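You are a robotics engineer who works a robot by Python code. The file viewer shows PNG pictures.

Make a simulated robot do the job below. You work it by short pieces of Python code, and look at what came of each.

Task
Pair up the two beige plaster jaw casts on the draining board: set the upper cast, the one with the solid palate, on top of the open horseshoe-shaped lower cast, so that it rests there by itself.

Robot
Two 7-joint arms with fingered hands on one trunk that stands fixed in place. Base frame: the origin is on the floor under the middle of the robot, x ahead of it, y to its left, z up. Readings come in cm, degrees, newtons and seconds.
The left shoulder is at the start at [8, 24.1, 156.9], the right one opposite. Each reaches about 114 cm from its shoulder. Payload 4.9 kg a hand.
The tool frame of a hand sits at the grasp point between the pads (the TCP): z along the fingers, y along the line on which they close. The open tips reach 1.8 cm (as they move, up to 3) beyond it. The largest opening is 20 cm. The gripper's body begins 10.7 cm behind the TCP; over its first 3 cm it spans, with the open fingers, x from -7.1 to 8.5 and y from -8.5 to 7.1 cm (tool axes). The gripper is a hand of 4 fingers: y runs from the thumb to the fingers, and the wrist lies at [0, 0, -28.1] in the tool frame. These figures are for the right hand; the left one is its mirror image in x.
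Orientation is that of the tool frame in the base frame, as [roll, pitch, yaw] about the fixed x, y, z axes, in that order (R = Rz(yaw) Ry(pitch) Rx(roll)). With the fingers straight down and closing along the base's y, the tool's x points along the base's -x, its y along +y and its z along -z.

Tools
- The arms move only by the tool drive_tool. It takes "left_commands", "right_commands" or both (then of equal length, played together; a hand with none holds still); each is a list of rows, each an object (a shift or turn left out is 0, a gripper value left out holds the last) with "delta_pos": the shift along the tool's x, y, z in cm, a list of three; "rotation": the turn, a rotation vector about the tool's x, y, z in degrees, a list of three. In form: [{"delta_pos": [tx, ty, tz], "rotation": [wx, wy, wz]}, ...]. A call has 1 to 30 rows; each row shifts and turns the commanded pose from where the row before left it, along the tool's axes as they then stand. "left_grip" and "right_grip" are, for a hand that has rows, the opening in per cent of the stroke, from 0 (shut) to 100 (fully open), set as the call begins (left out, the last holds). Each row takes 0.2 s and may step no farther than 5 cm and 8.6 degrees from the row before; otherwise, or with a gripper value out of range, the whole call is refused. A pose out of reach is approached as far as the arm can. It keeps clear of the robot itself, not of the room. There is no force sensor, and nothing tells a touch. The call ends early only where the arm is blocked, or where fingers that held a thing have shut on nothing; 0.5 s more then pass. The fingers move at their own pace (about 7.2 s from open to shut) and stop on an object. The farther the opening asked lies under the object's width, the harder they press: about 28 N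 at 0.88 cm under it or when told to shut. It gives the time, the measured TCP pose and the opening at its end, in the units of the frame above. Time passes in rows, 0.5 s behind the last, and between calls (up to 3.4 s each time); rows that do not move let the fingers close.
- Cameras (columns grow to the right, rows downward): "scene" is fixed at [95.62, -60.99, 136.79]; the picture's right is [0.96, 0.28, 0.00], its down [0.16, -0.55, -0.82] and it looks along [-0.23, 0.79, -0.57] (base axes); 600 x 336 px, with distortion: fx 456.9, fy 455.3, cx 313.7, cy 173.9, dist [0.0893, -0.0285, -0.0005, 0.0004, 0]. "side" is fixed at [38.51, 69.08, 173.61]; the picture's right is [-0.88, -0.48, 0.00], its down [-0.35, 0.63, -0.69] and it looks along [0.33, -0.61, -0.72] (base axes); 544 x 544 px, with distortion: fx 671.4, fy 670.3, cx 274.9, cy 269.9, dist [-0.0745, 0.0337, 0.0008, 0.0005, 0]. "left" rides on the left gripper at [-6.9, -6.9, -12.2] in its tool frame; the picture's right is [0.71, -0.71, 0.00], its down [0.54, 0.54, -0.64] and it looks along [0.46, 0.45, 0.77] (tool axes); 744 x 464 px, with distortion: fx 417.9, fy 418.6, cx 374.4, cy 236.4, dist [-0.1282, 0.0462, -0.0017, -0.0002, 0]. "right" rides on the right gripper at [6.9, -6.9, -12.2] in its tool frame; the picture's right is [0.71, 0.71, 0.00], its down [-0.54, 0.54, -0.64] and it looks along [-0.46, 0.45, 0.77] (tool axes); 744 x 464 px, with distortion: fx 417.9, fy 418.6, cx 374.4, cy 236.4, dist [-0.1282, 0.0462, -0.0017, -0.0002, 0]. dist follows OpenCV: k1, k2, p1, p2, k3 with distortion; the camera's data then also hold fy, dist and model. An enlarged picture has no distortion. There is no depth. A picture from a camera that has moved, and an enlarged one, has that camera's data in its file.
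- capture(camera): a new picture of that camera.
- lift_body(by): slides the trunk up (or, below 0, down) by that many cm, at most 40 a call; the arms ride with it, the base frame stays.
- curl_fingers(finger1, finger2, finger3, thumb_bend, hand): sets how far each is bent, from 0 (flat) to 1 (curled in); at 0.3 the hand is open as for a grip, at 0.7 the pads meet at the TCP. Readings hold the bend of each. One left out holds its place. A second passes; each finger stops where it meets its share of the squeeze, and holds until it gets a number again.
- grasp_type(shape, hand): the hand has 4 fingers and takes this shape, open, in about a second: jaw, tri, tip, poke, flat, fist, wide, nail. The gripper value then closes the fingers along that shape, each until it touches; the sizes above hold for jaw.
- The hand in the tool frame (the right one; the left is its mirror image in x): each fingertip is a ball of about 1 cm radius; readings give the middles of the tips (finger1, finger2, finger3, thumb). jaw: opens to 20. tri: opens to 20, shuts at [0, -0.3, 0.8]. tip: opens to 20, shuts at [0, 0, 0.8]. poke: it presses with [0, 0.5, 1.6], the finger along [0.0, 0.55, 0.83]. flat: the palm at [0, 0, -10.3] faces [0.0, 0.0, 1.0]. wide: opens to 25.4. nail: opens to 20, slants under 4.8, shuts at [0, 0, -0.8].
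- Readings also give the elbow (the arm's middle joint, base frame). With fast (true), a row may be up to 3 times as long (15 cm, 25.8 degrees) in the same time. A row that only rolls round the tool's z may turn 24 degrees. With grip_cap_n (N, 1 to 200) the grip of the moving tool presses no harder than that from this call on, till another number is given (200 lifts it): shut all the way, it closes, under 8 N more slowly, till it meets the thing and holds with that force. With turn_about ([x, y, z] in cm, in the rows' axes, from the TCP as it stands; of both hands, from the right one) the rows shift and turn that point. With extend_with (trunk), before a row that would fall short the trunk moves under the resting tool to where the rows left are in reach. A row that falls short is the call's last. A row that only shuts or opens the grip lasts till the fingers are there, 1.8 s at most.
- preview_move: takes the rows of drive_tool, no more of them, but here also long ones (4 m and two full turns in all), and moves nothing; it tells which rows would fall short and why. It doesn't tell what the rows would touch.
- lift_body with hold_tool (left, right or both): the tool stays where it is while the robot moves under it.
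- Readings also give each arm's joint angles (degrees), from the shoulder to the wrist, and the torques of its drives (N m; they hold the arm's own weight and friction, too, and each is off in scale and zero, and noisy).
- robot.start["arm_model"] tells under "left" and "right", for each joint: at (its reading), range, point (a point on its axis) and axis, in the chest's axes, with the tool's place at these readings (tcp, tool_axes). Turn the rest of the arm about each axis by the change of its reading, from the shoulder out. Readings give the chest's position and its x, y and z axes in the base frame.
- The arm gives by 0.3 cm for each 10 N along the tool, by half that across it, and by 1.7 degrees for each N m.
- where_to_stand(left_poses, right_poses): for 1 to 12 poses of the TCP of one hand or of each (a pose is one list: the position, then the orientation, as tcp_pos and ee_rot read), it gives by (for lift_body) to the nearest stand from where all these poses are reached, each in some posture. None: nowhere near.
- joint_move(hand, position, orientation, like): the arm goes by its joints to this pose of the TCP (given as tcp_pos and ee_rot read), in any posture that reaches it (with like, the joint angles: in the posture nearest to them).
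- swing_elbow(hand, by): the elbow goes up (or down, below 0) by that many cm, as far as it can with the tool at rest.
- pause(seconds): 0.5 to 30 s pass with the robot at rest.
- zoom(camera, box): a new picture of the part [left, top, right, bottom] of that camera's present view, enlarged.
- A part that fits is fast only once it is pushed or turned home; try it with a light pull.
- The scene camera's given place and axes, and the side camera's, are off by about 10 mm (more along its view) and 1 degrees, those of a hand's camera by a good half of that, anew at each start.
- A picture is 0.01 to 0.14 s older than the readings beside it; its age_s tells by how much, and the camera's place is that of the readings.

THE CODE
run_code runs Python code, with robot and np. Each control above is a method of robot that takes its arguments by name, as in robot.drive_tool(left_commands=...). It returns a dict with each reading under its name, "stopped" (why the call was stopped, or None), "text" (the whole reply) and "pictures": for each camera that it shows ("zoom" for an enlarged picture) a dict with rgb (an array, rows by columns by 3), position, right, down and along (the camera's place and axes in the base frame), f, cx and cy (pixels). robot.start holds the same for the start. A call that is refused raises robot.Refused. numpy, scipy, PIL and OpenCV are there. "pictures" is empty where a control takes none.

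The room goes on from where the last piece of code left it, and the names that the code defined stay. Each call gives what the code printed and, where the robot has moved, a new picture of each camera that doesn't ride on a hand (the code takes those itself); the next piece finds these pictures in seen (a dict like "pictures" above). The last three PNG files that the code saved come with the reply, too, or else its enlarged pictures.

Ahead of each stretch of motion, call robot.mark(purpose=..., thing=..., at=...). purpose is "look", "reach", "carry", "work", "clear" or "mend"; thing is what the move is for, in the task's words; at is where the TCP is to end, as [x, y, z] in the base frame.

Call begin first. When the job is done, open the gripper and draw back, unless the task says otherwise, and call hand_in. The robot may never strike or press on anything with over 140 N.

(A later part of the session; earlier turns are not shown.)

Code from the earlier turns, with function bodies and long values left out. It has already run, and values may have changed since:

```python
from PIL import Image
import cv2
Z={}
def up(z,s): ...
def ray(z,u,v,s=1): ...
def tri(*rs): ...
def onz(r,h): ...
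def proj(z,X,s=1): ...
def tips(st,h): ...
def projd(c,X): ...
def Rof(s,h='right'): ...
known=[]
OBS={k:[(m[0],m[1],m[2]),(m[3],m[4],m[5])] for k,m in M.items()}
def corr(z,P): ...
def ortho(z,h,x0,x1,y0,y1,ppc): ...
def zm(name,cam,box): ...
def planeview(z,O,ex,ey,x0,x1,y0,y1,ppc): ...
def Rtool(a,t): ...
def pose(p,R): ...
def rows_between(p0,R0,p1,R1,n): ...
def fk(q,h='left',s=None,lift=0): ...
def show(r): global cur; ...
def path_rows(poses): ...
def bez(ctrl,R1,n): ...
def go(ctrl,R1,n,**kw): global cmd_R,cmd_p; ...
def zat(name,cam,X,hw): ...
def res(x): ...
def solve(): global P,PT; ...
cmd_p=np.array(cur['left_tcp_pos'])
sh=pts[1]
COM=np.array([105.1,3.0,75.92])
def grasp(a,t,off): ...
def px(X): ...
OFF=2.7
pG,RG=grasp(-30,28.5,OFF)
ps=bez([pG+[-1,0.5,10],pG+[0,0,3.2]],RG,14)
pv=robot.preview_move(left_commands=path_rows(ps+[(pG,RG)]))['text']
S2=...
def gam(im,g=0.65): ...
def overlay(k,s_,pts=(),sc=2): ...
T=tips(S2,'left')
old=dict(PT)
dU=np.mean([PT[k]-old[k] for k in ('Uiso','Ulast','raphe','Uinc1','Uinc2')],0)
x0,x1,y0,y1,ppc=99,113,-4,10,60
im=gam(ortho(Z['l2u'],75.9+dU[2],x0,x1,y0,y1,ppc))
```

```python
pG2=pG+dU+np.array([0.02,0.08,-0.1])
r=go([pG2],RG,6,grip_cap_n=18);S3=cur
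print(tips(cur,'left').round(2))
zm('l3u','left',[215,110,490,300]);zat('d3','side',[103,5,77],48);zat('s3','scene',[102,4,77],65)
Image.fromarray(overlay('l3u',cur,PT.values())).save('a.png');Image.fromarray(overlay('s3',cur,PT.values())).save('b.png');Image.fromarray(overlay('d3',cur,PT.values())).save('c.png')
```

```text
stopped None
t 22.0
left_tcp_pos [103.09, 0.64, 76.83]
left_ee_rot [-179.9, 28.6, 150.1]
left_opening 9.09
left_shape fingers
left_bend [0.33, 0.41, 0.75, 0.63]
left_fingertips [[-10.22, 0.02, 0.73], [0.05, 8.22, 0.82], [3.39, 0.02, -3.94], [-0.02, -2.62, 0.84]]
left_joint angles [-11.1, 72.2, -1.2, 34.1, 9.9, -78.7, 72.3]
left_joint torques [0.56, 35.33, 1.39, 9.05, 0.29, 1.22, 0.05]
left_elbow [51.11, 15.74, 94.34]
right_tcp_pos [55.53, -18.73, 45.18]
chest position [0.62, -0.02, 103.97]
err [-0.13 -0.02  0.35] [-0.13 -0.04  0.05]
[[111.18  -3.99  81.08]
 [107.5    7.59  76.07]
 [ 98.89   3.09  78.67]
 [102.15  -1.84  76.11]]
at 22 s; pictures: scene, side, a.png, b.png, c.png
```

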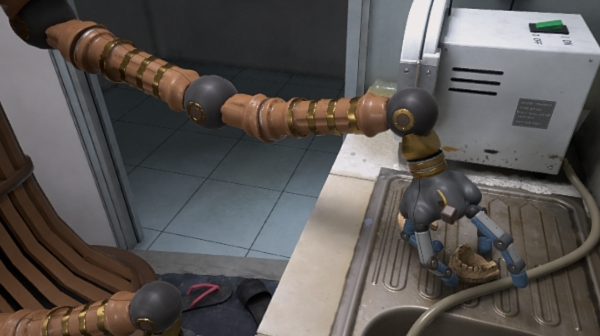

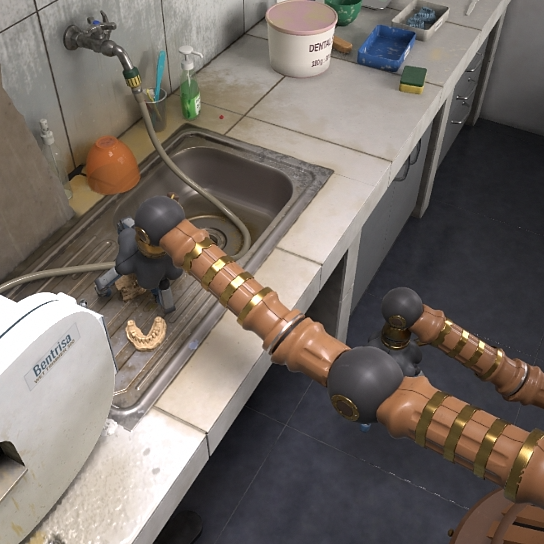

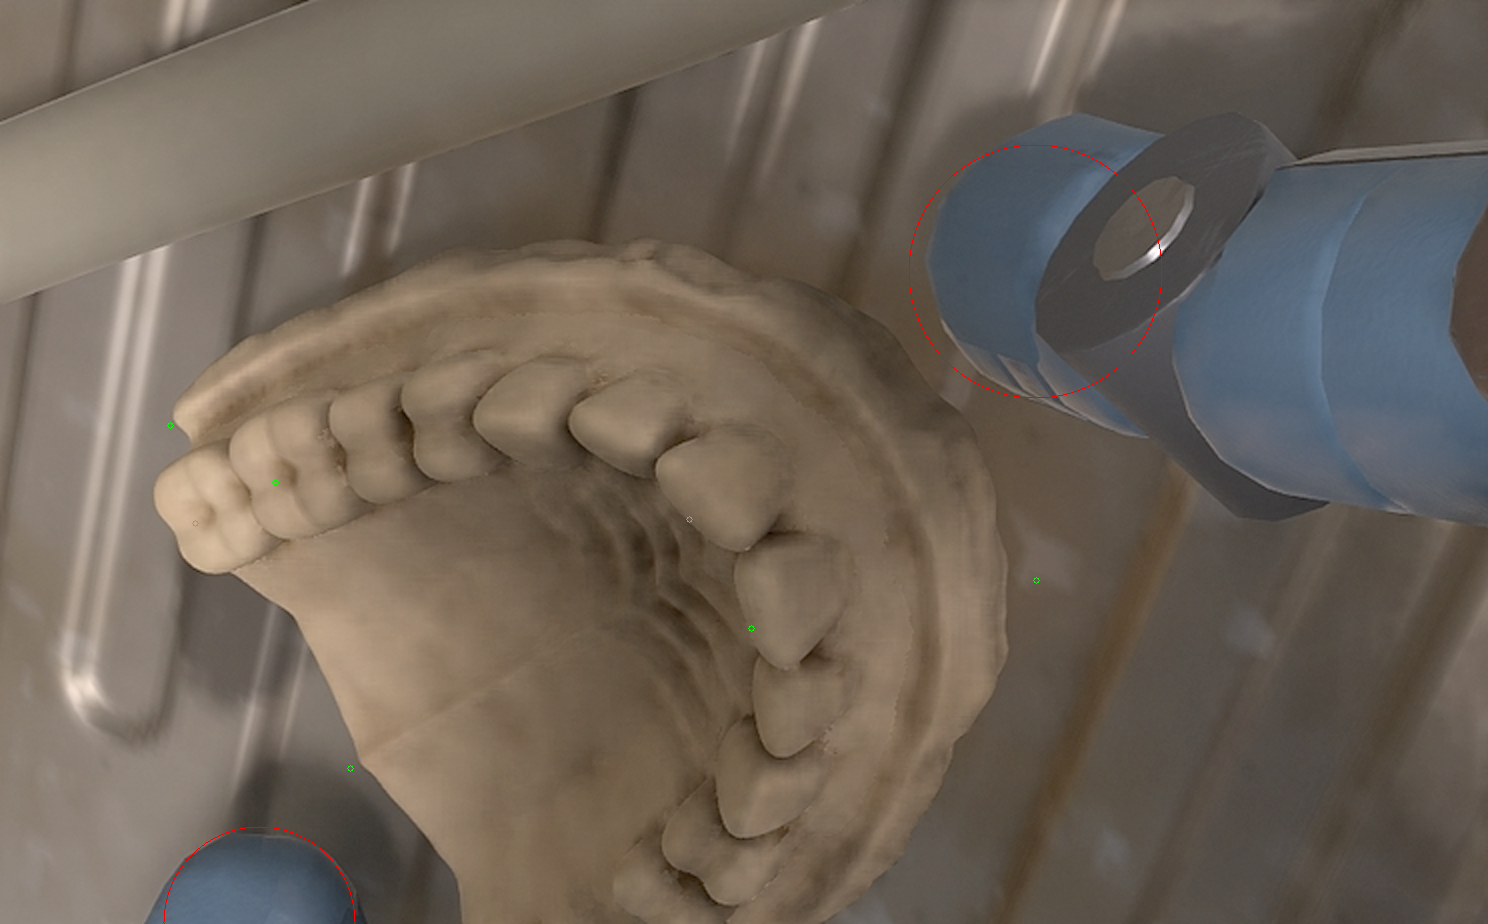

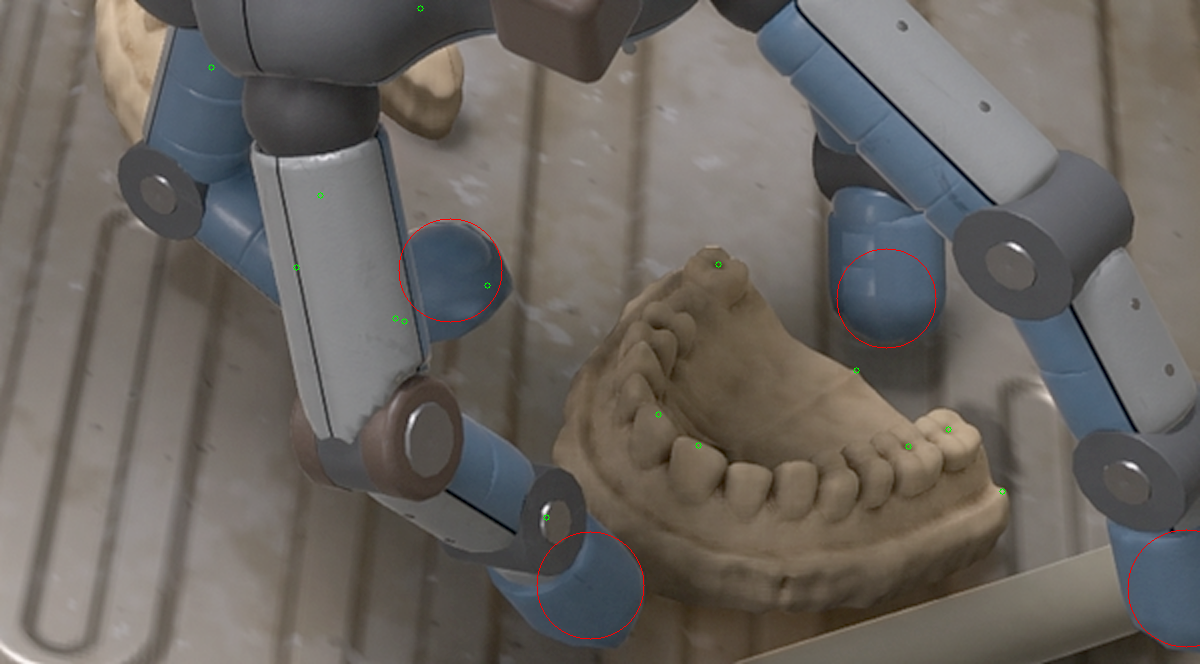

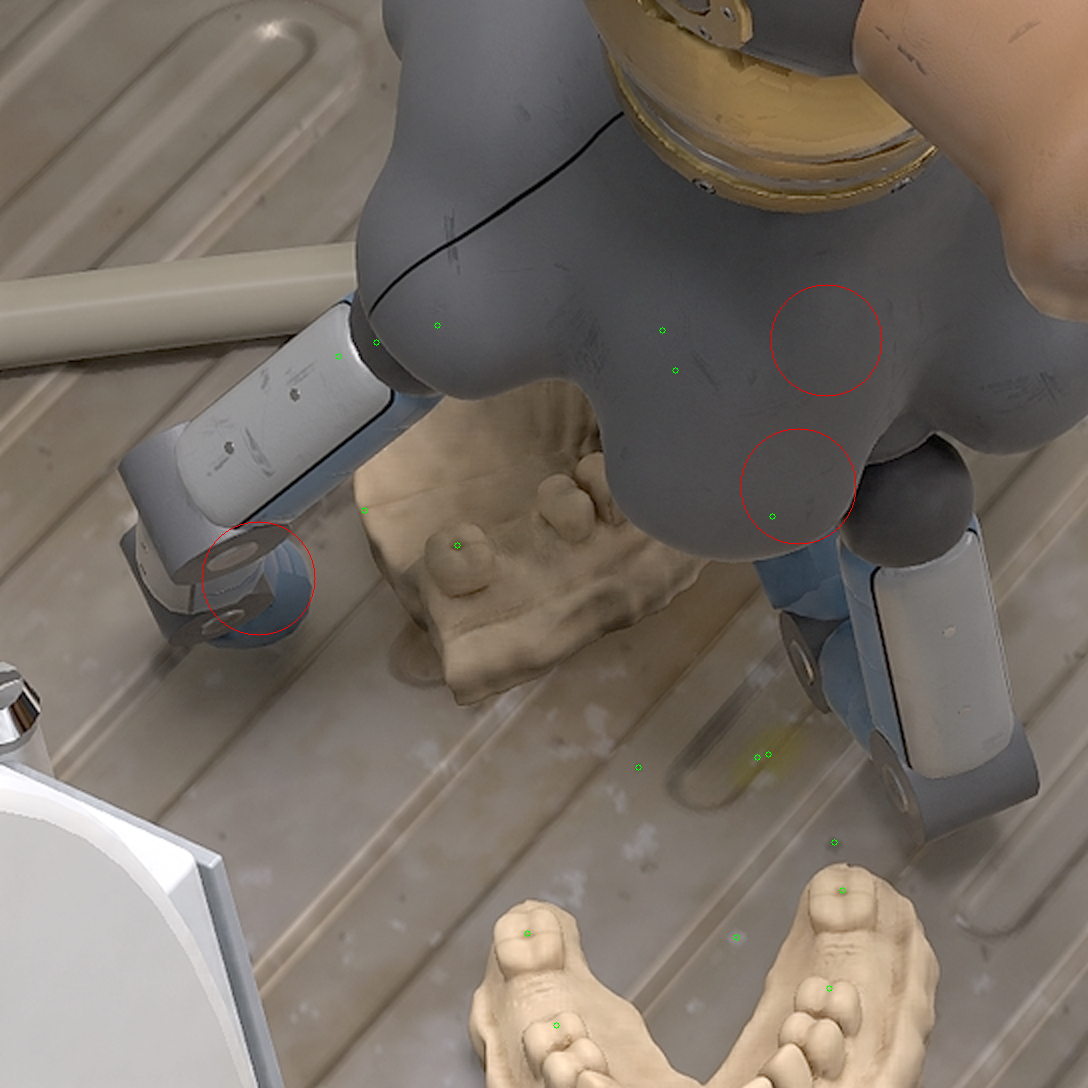

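```python
r=go([cmd_p+[0.03,-0.03,-0.28]],RG,2);S4=cur
print(tips(cur,'left').round(2))
zm('l4u','left',[200,130,510,323]);zat('s4','scene',[102,4,77],65)
Image.fromarray(overlay('l4u',cur,PT.values())).save('a.png');Image.fromarray(overlay('s4',cur,PT.values())).save('b.png')
```

```text
stopped None
t 22.9
left_tcp_pos [102.94, 0.48, 76.74]
left_ee_rot [-180.0, 29.0, 150.2]
left_opening 9.04
left_shape fingers
left_bend [0.33, 0.41, 0.75, 0.65]
left_fingertips [[-10.22, 0.02, 0.73], [0.02, 8.36, 0.92], [3.39, 0.02, -3.94], [-0.01, -2.49, 0.91]]
left_joint angles [-11.1, 72.0, -1.1, 34.5, 10.0, -78.7, 72.4]
left_joint torques [0.8, 29.76, 0.52, 5.84, -0.39, 0.61, 0.13]
left_elbow [50.95, 15.28, 94.03]
right_tcp_pos [55.51, -18.74, 45.2]
chest position [0.37, -0.07, 103.83]
err [-0.31 -0.15  0.54] [-0.25 -0.43  0.2 ]
[[111.01  -4.12  81.06]
 [107.47   7.52  75.93]
 [ 98.72   2.92  78.54]
 [102.09  -1.9   75.95]]
at 23 s; pictures: scene, side, a.png, b.png
```

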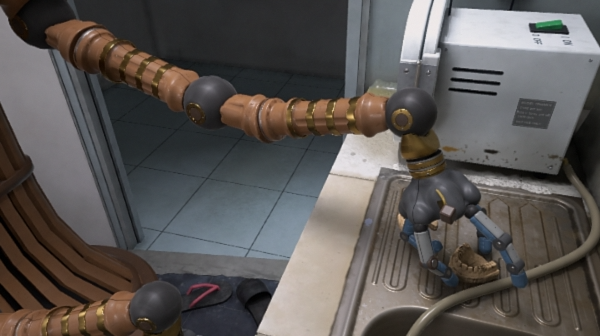

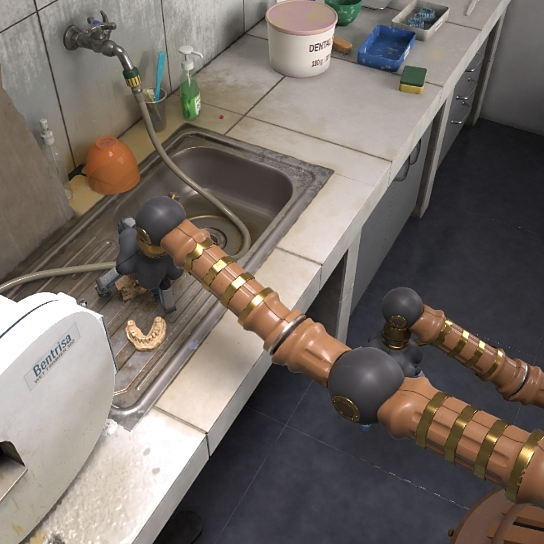

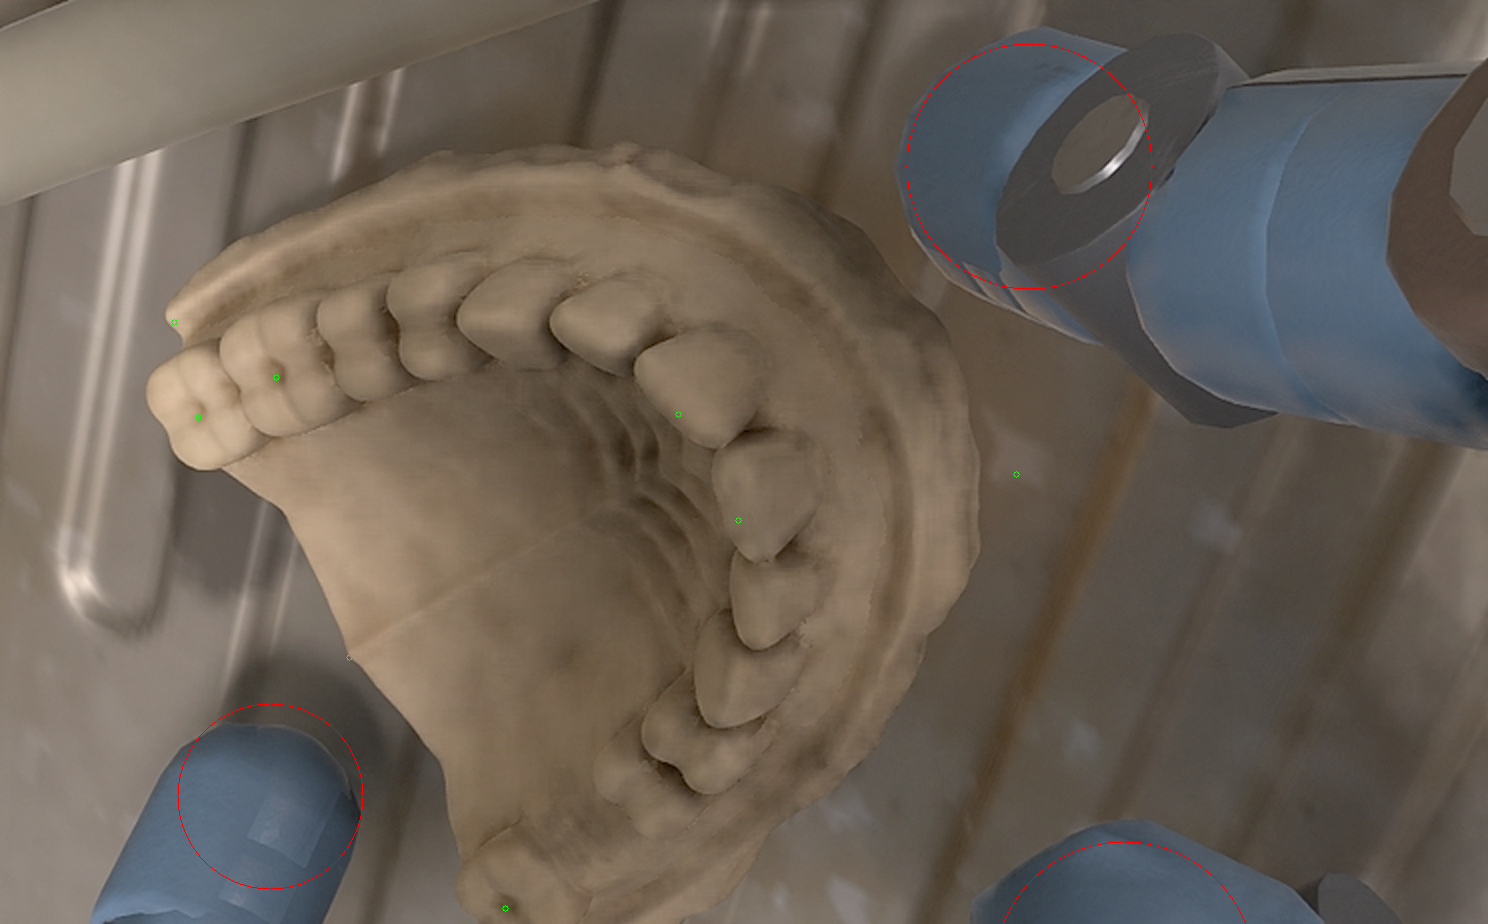

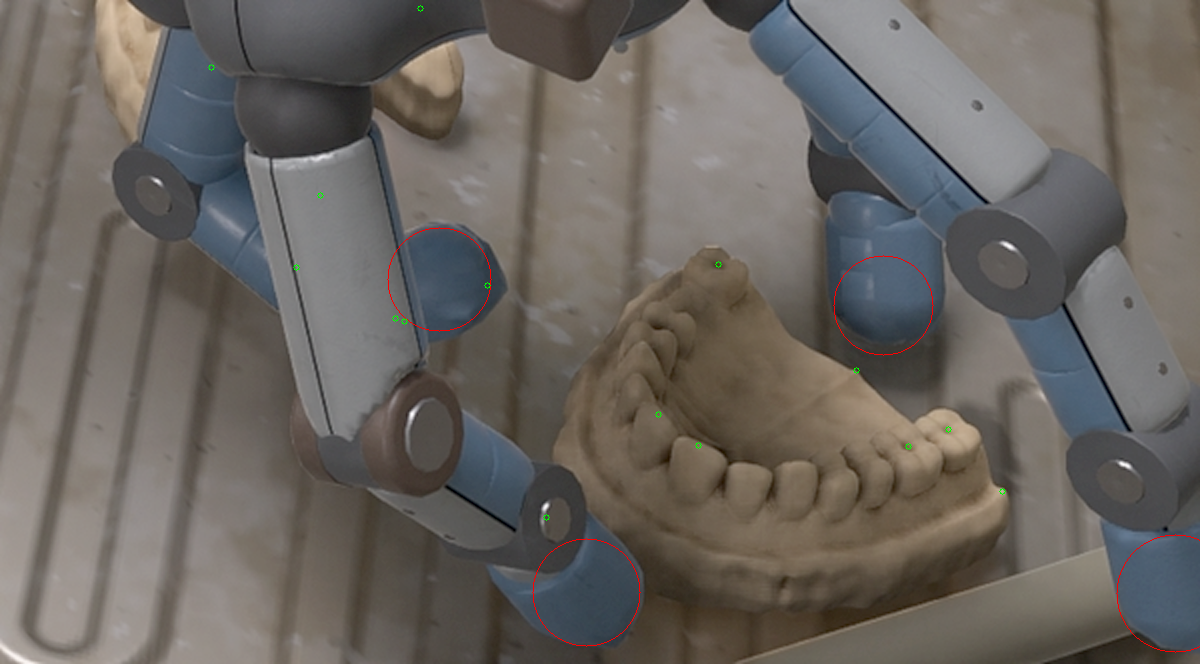

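```python
show(robot.curl_fingers(finger2=0.49,thumb_bend=0.70,hand="left"));S5=cur
print(tips(cur,'left').round(2))
zm('l5u','left',[200,130,510,323]);zat('s5','scene',[102,4,77],65);zat('d5','side',[105,5,77],36)
Image.fromarray(overlay('l5u',cur,PT.values())).save('a.png');Image.fromarray(overlay('s5',cur,PT.values())).save('b.png');Image.fromarray(overlay('d5',cur,PT.values())).save('c.png')
```

```text
stopped None
t 23.8
left_tcp_pos [103.03, 0.51, 76.87]
left_ee_rot [-179.7, 29.0, 150.3]
left_opening 8.93
left_shape fingers
left_bend [0.33, 0.41, 0.75, 0.68]
left_fingertips [[-10.22, 0.02, 0.73], [0.0, 8.14, 0.96], [3.39, 0.02, -3.94], [-0.06, -1.88, 1.02]]
left_joint angles [-11.1, 72.1, -1.0, 34.4, 10.0, -78.7, 72.3]
left_joint torques [-0.37, 29.18, 0.49, 5.87, -0.03, 0.2, 0.03]
left_elbow [51.15, 15.54, 93.9]
right_tcp_pos [55.53, -18.71, 45.21]
chest position [0.37, -0.05, 103.82]
[[111.11  -4.08  81.19]
 [107.48   7.34  75.99]
 [ 98.82   2.96  78.67]
 [102.57  -1.4   76.02]]
at 24 s; pictures: scene, side, a.png, b.png, c.png
```

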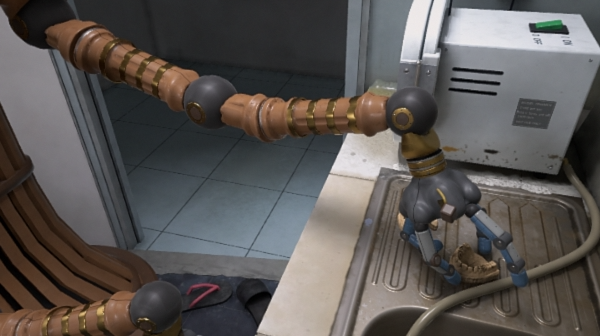

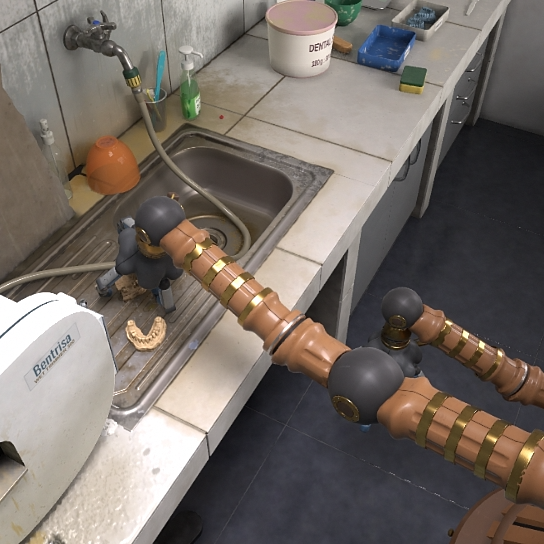

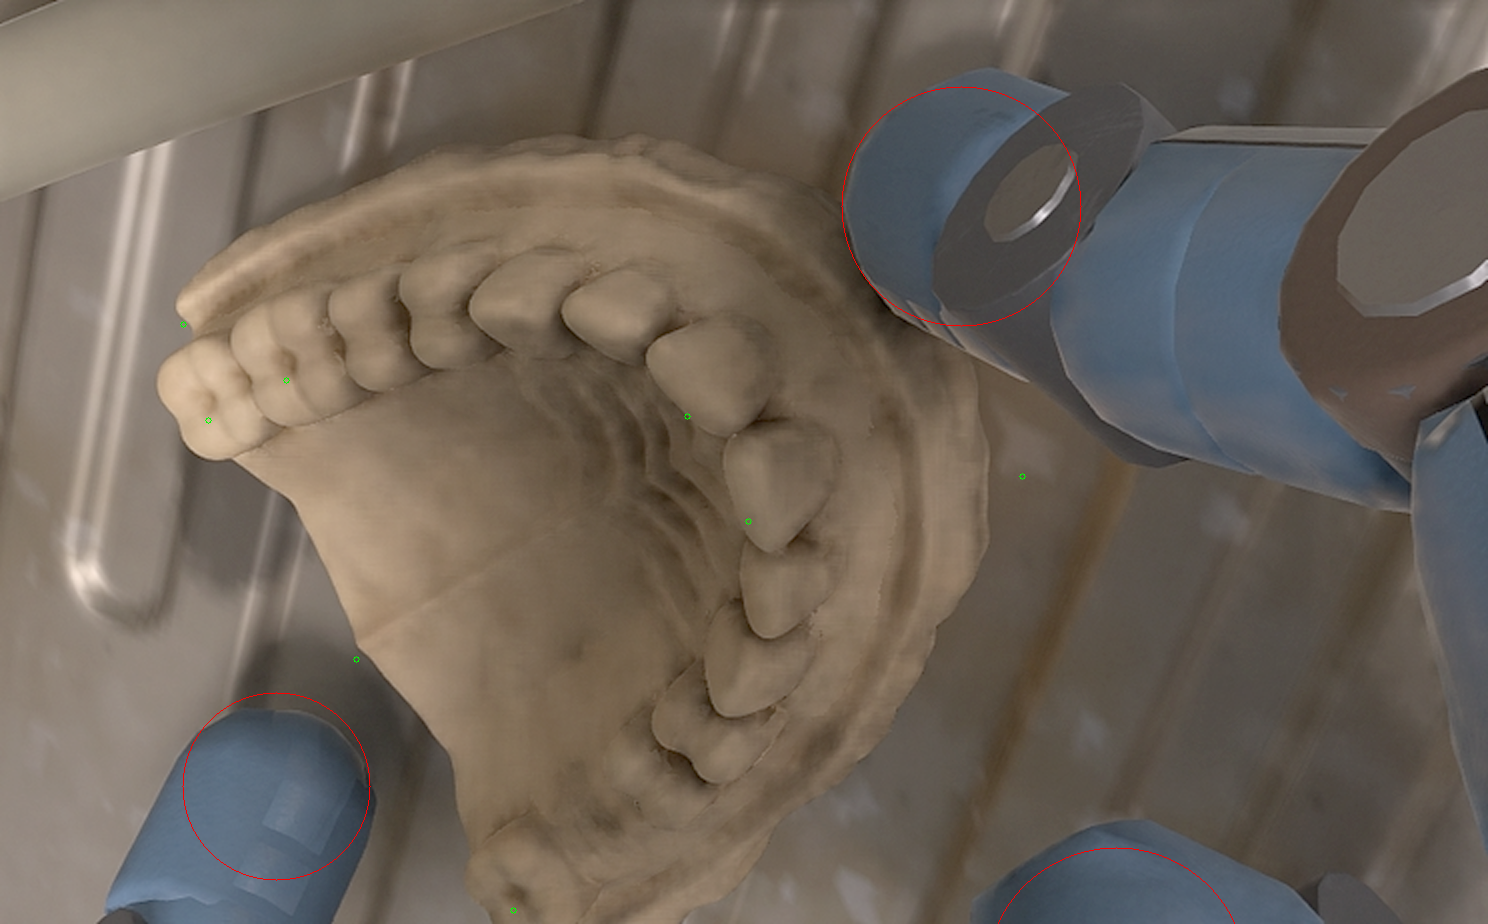

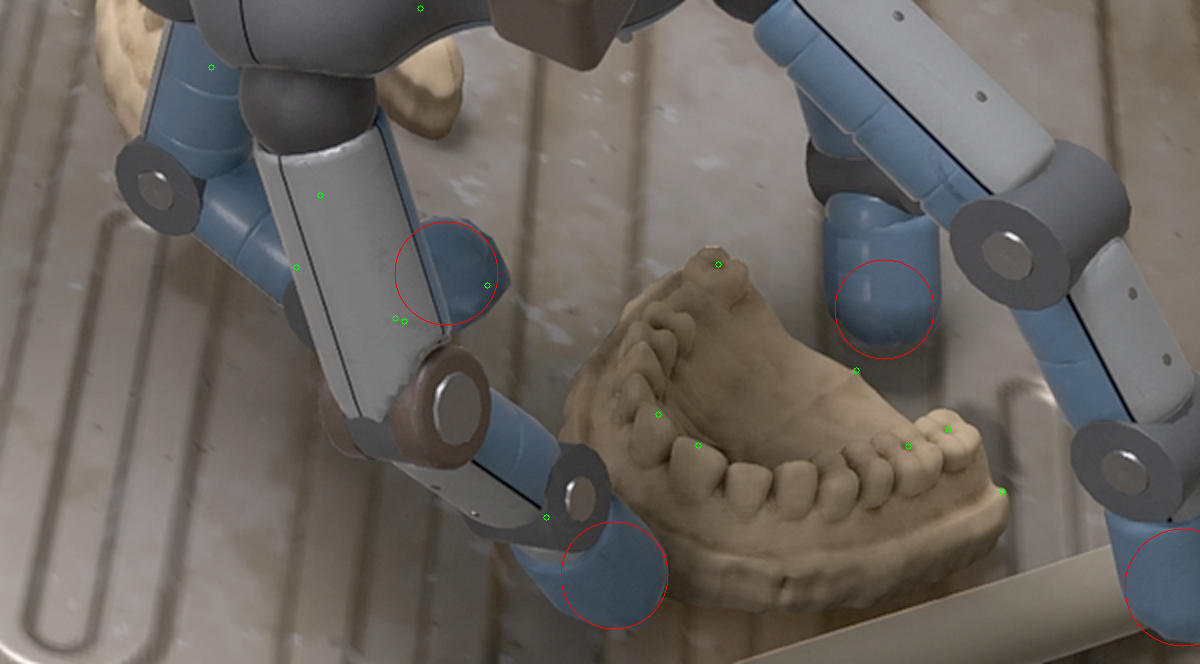

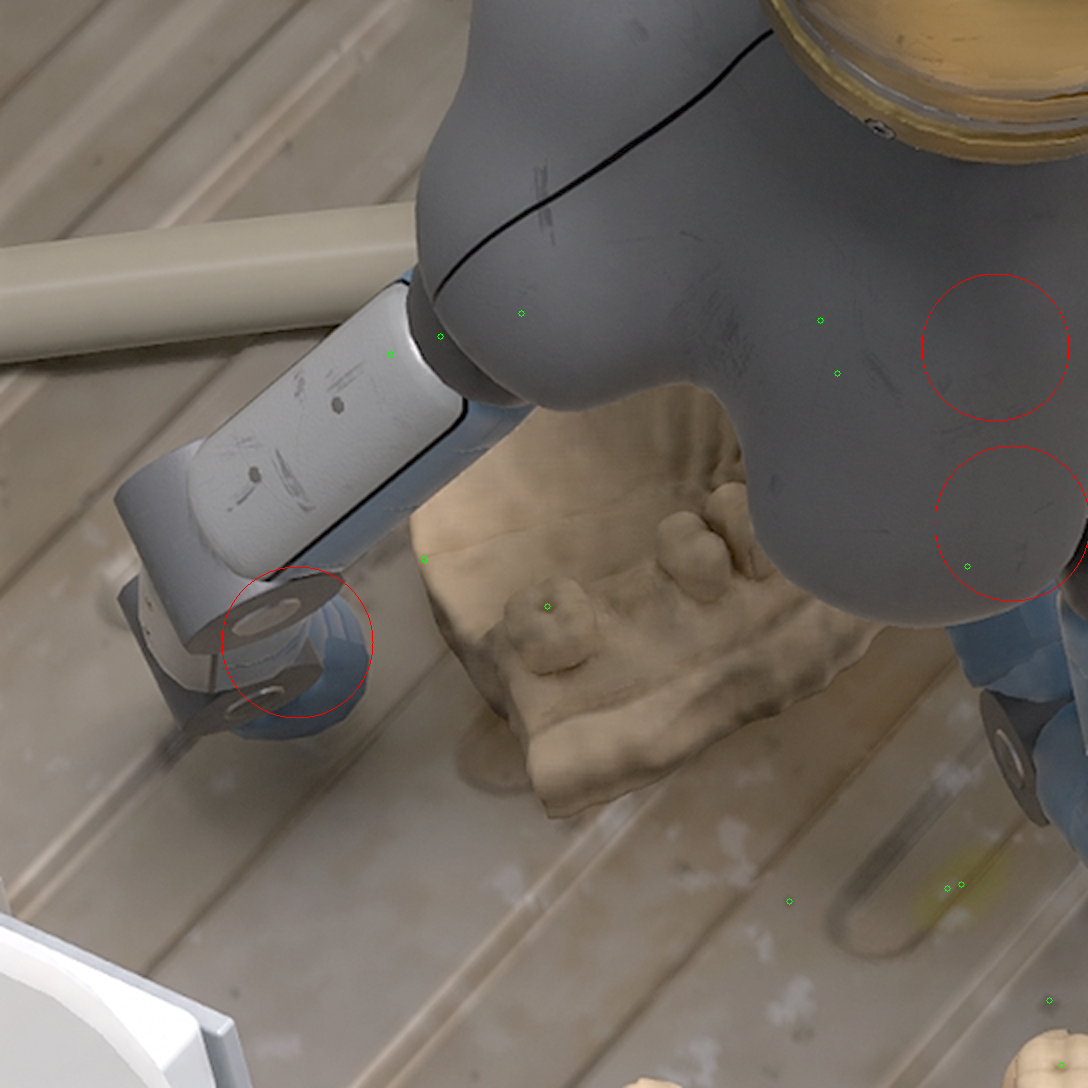

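```python
r=go([cmd_p+[0,0,0.2]],RG,5);S6=cur
print(tips(cur,'left').round(2))
zm('l6u','left',[200,130,510,323]);zat('s6','scene',[102,4,77],65);zat('d6','side',[105,5,77],36)
Image.fromarray(overlay('l6u',cur,PT.values())).save('a.png');Image.fromarray(overlay('s6',cur,PT.values())).save('b.png');Image.fromarray(overlay('d6',cur,PT.values())).save('c.png')
```

```text
stopped None
t 24.9
left_tcp_pos [103.04, 0.47, 76.88]
left_ee_rot [-179.8, 28.8, 150.4]
left_opening 8.92
left_shape fingers
left_bend [0.33, 0.45, 0.75, 0.68]
left_fingertips [[-10.22, 0.02, 0.73], [0.01, 7.12, 0.89], [3.39, 0.02, -3.94], [-0.02, -2.03, 0.93]]
left_joint angles [-11.1, 72.2, -1.0, 34.2, 10.0, -78.8, 72.3]
left_joint torques [-2.11, 31.55, -0.12, 7.57, 0.38, 0.7, 0.04]
left_elbow [51.08, 15.78, 94.18]
right_tcp_pos [55.54, -18.72, 45.21]
chest position [0.41, -0.05, 103.81]
err [-0.21 -0.16  0.48] [-0.3  -0.17  0.3 ]
[[111.14  -4.11  81.16]
 [106.93   6.44  76.07]
 [ 98.82   2.9   78.7 ]
 [102.44  -1.53  76.08]]
at 25 s; pictures: scene, side, a.png, b.png, c.png
```

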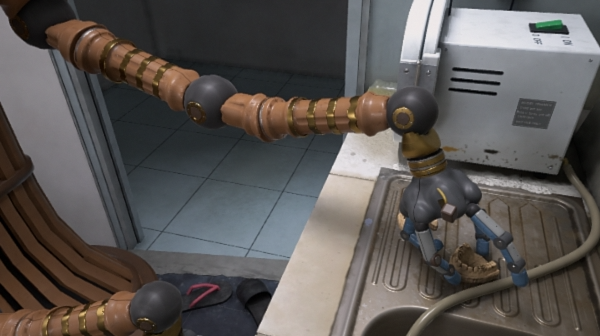

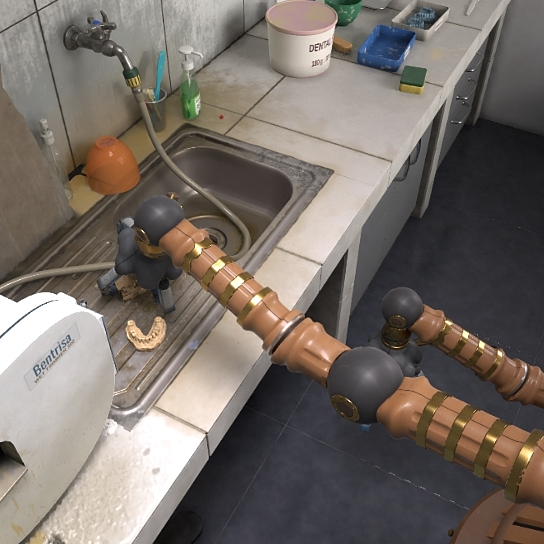

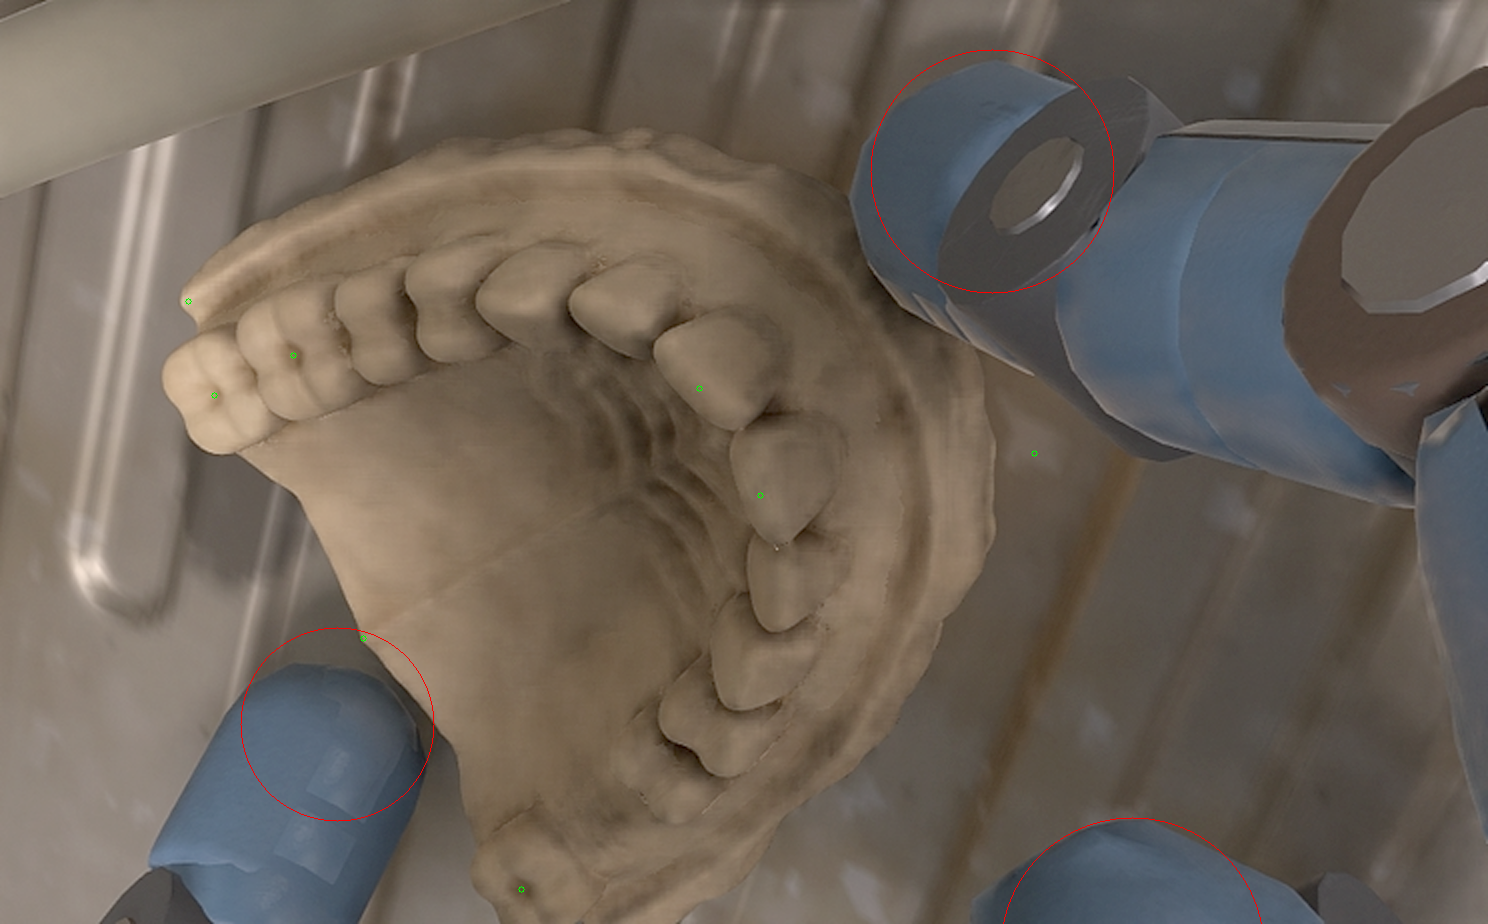

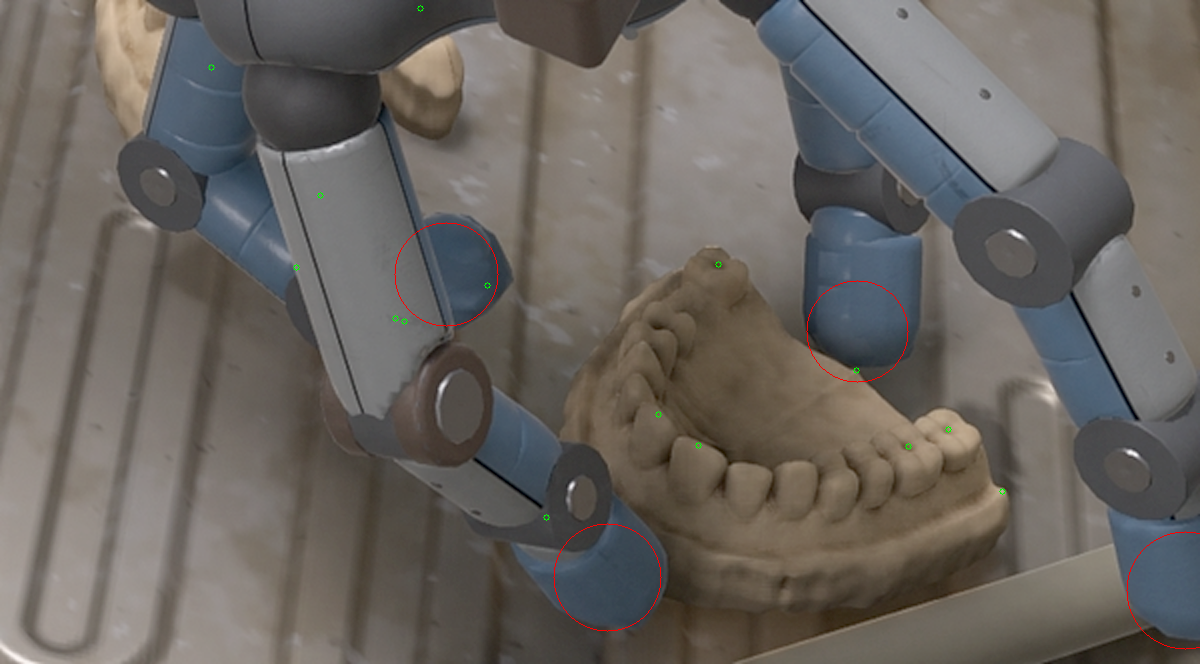

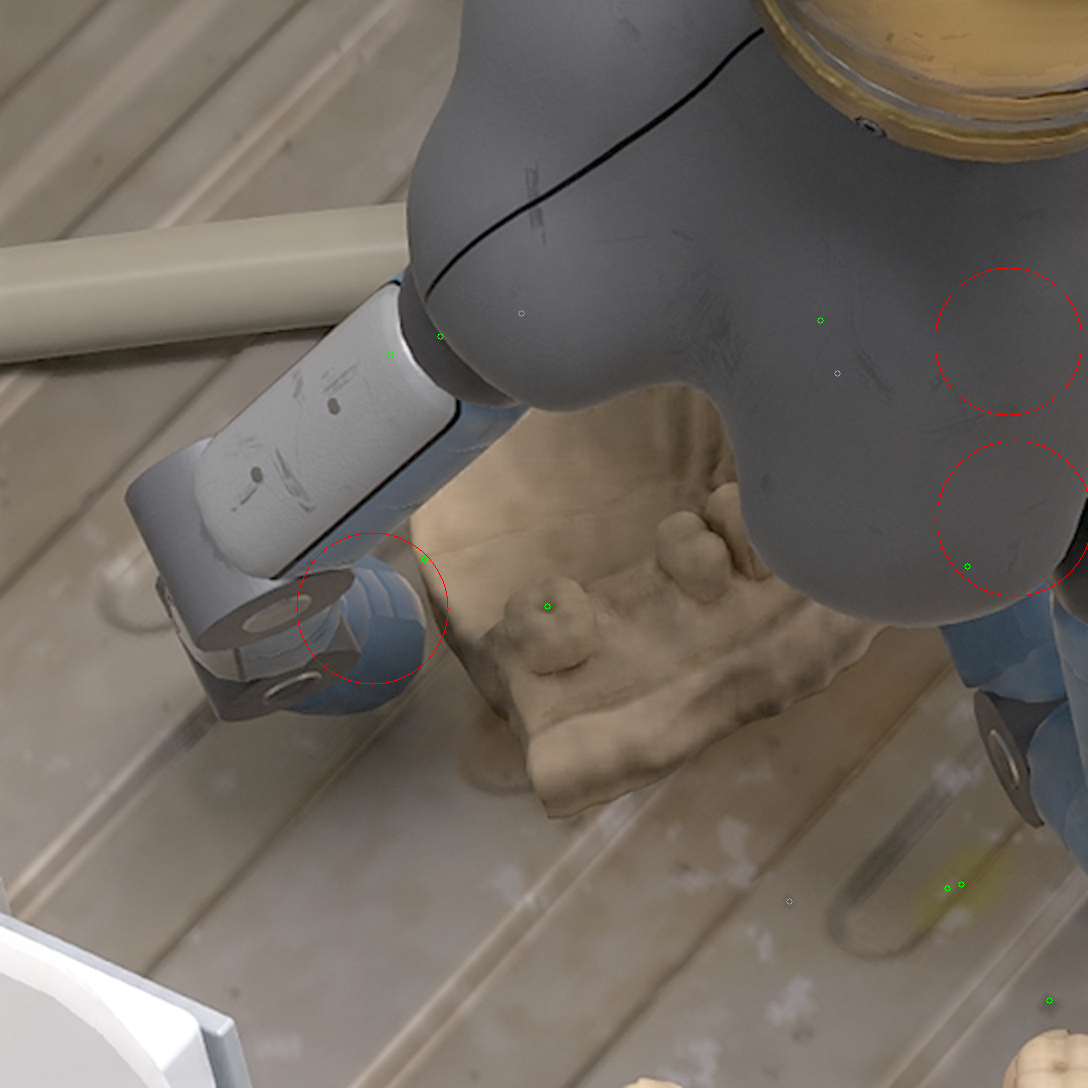

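```python
show(robot.curl_fingers(finger2=0.52,thumb_bend=0.72,hand="left"));S7=cur
print(tips(cur,'left').round(2))
zm('l7u','left',[200,130,510,323]);zat('s7','scene',[102,4,77],65);zat('d7','side',[105,5,77],36)
Image.fromarray(overlay('l7u',cur,PT.values())).save('a.png');Image.fromarray(overlay('s7',cur,PT.values())).save('b.png');Image.fromarray(overlay('d7',cur,PT.values())).save('c.png')
```

```text
stopped None
t 26.2
left_tcp_pos [102.98, 0.55, 76.79]
left_ee_rot [179.7, 28.7, 150.0]
left_opening 8.75
left_shape fingers
left_bend [0.33, 0.42, 0.75, 0.72]
left_fingertips [[-10.22, 0.02, 0.73], [-0.19, 7.84, 0.92], [3.39, 0.02, -3.94], [0.03, -0.49, 0.54]]
left_joint angles [-11.2, 71.8, -1.3, 34.9, 9.7, -79.0, 72.5]
left_joint torques [0.75, 33.41, 0.89, 8.7, -0.1, 1.07, 0.26]
left_elbow [50.99, 15.27, 93.9]
right_tcp_pos [55.54, -18.73, 45.2]
chest position [0.37, -0.11, 103.88]
[[ 1.1106e+02 -4.0900e+00  8.1060e+01]
 [ 1.0741e+02  7.0500e+00  7.6110e+01]
 [ 9.8770e+01  2.9800e+00  7.8620e+01]
 [ 1.0294e+02  1.0000e-02  7.6300e+01]]
at 26 s; pictures: scene, side, a.png, b.png, c.png
```

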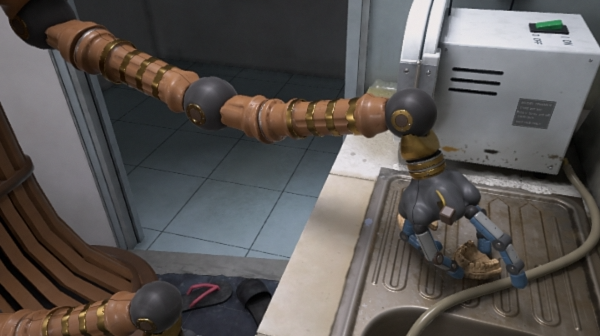

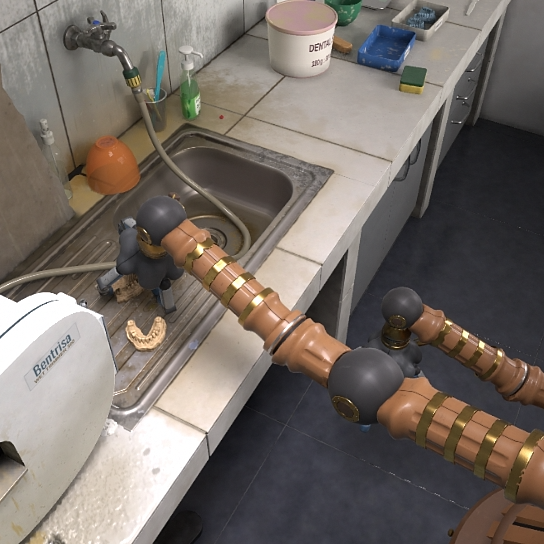

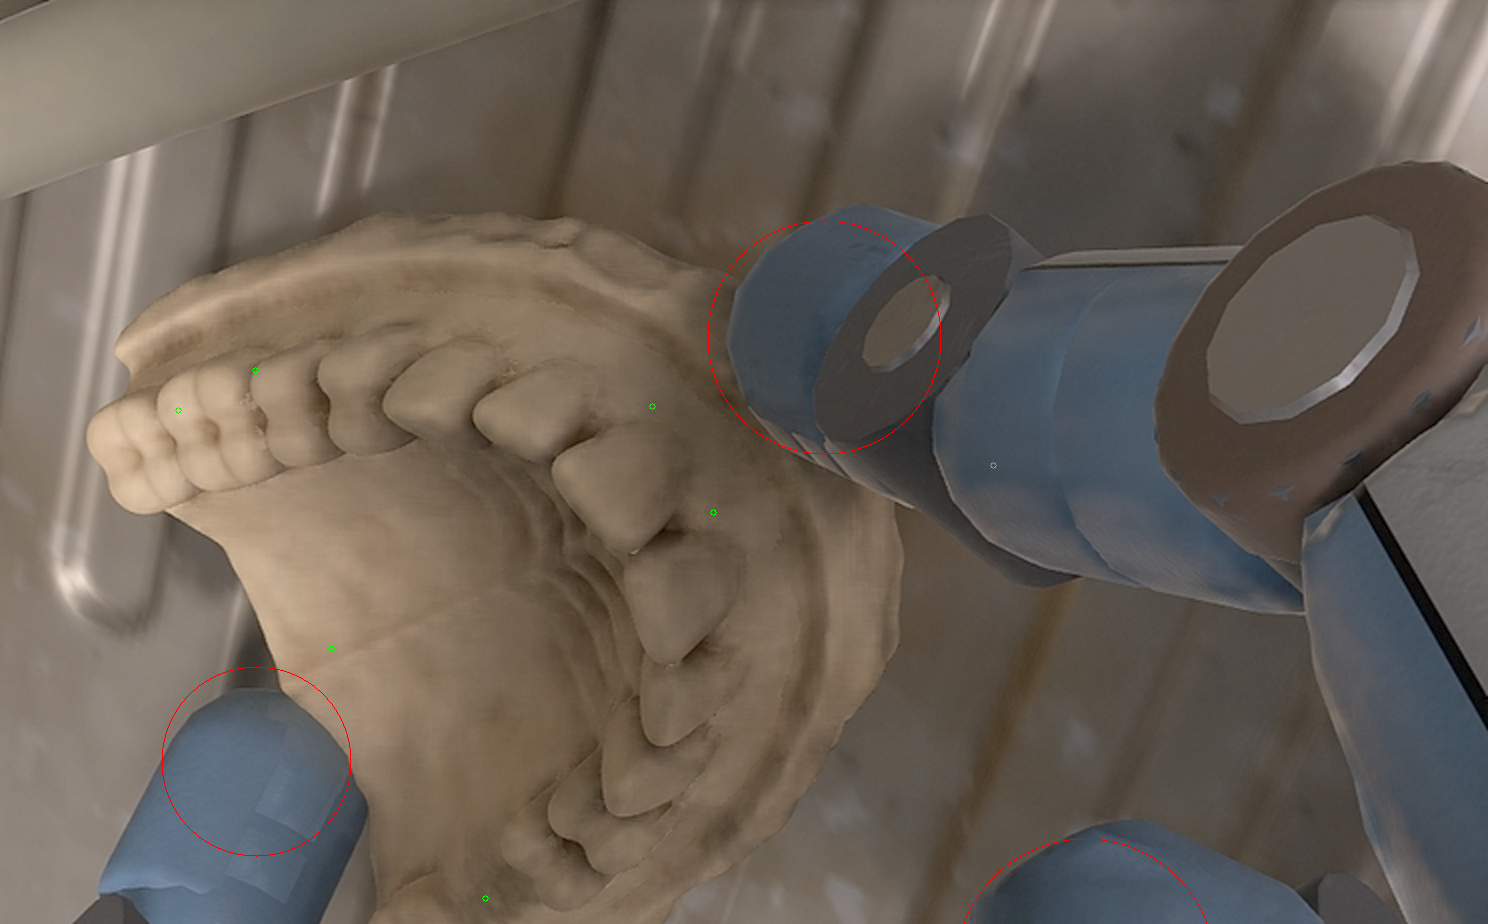

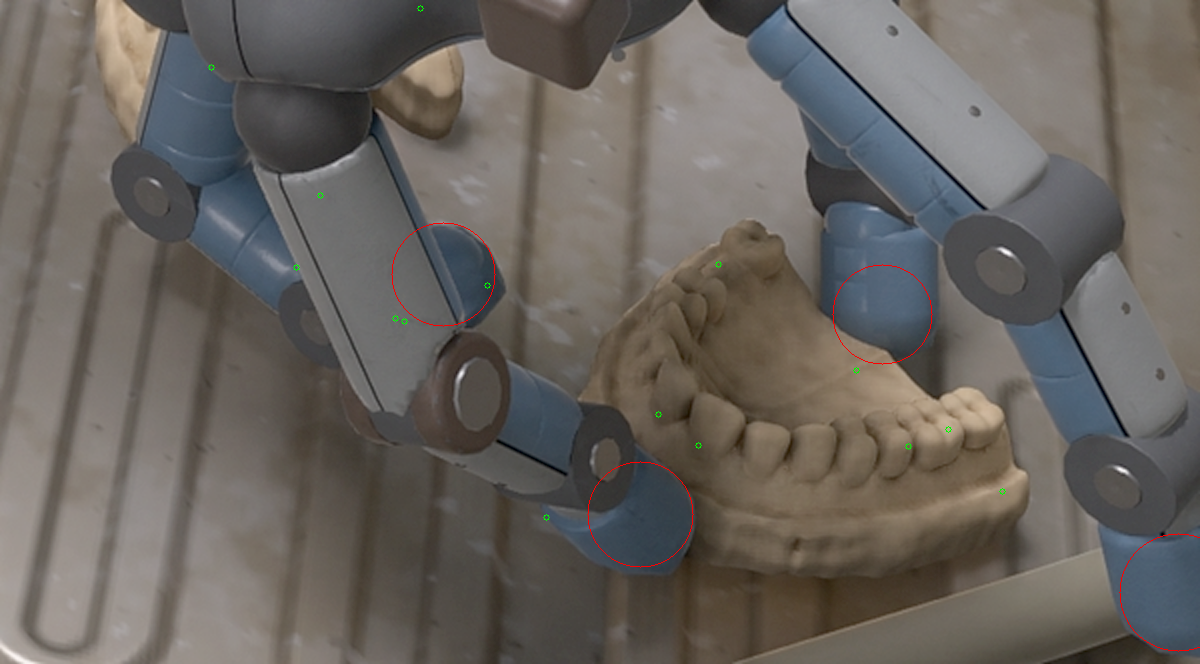

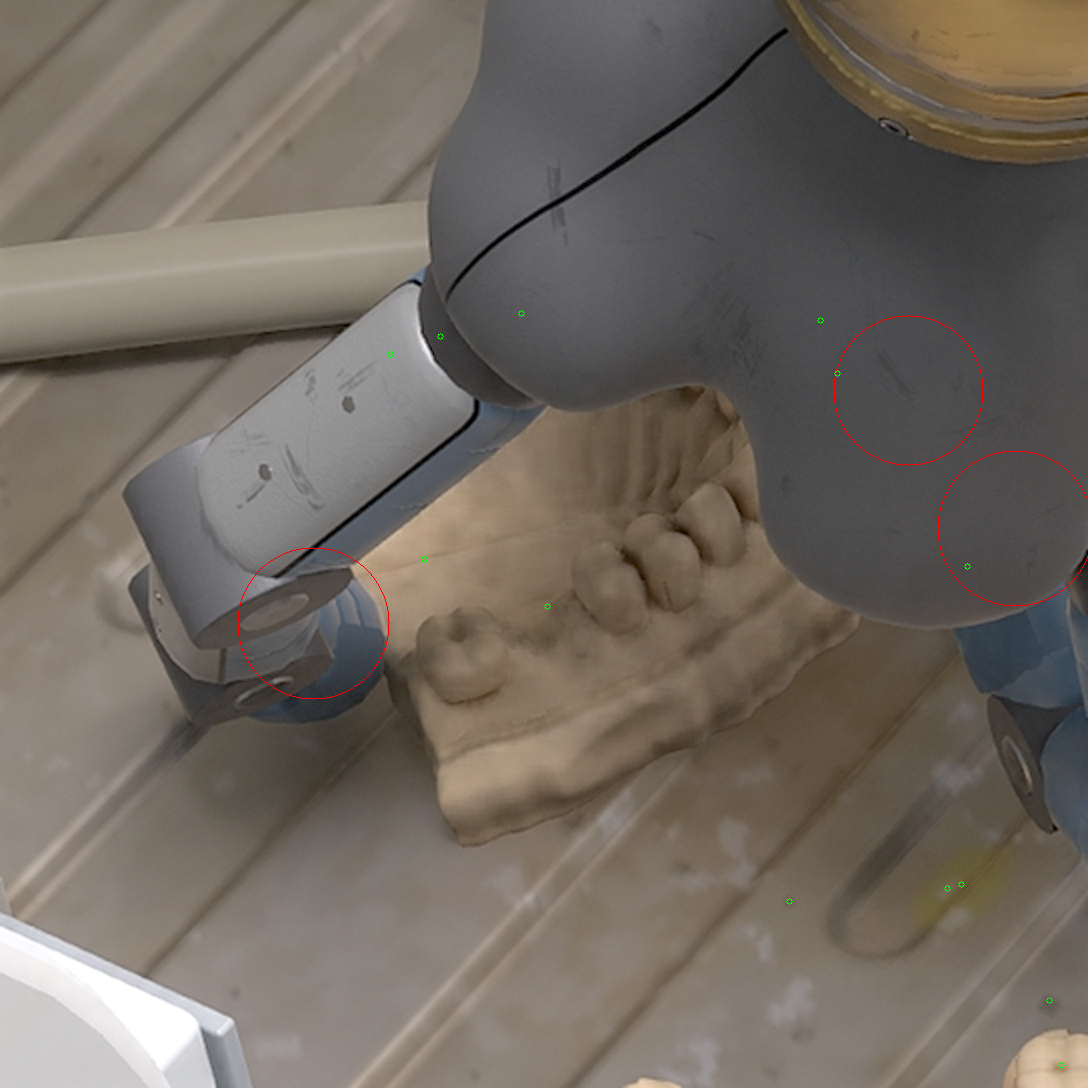

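```python
robot.mark(purpose="carry",thing="upper cast",at=[93.3,8.6,79.6])
r=go([cmd_p+[-0.1,0,2.2]],RG,6);S8=cur
zm('l8u','left',[190,140,510,340]);zat('s8','scene',[104,4,78],65);zat('d8','side',[105,5,78],36)
Image.fromarray(overlay('l8u',cur)).save('a.png');Image.fromarray(overlay('s8',cur)).save('b.png');Image.fromarray(overlay('d8',cur)).save('c.png')
```

```text
stopped None
t 27.7
left_tcp_pos [103.18, 0.53, 78.9]
left_ee_rot [-179.9, 28.8, 150.3]
left_opening 8.75
left_shape fingers
left_bend [0.33, 0.41, 0.75, 0.73]
left_fingertips [[-10.22, 0.02, 0.73], [-0.02, 8.02, 0.86], [3.39, 0.02, -3.94], [-0.01, -0.19, 0.29]]
left_joint angles [-11.1, 73.7, -1.0, 34.1, 9.8, -80.2, 72.6]
left_joint torques [0.12, 36.03, 1.39, 10.01, 0.43, 1.55, 0.16]
left_elbow [51.21, 15.42, 95.32]
right_tcp_pos [55.54, -18.73, 45.19]
chest position [0.42, -0.09, 103.88]
err [ 0.03 -0.1   0.3 ] [-0.23 -0.22  0.25]
at 28 s; pictures: scene, side, a.png, b.png, c.png
```

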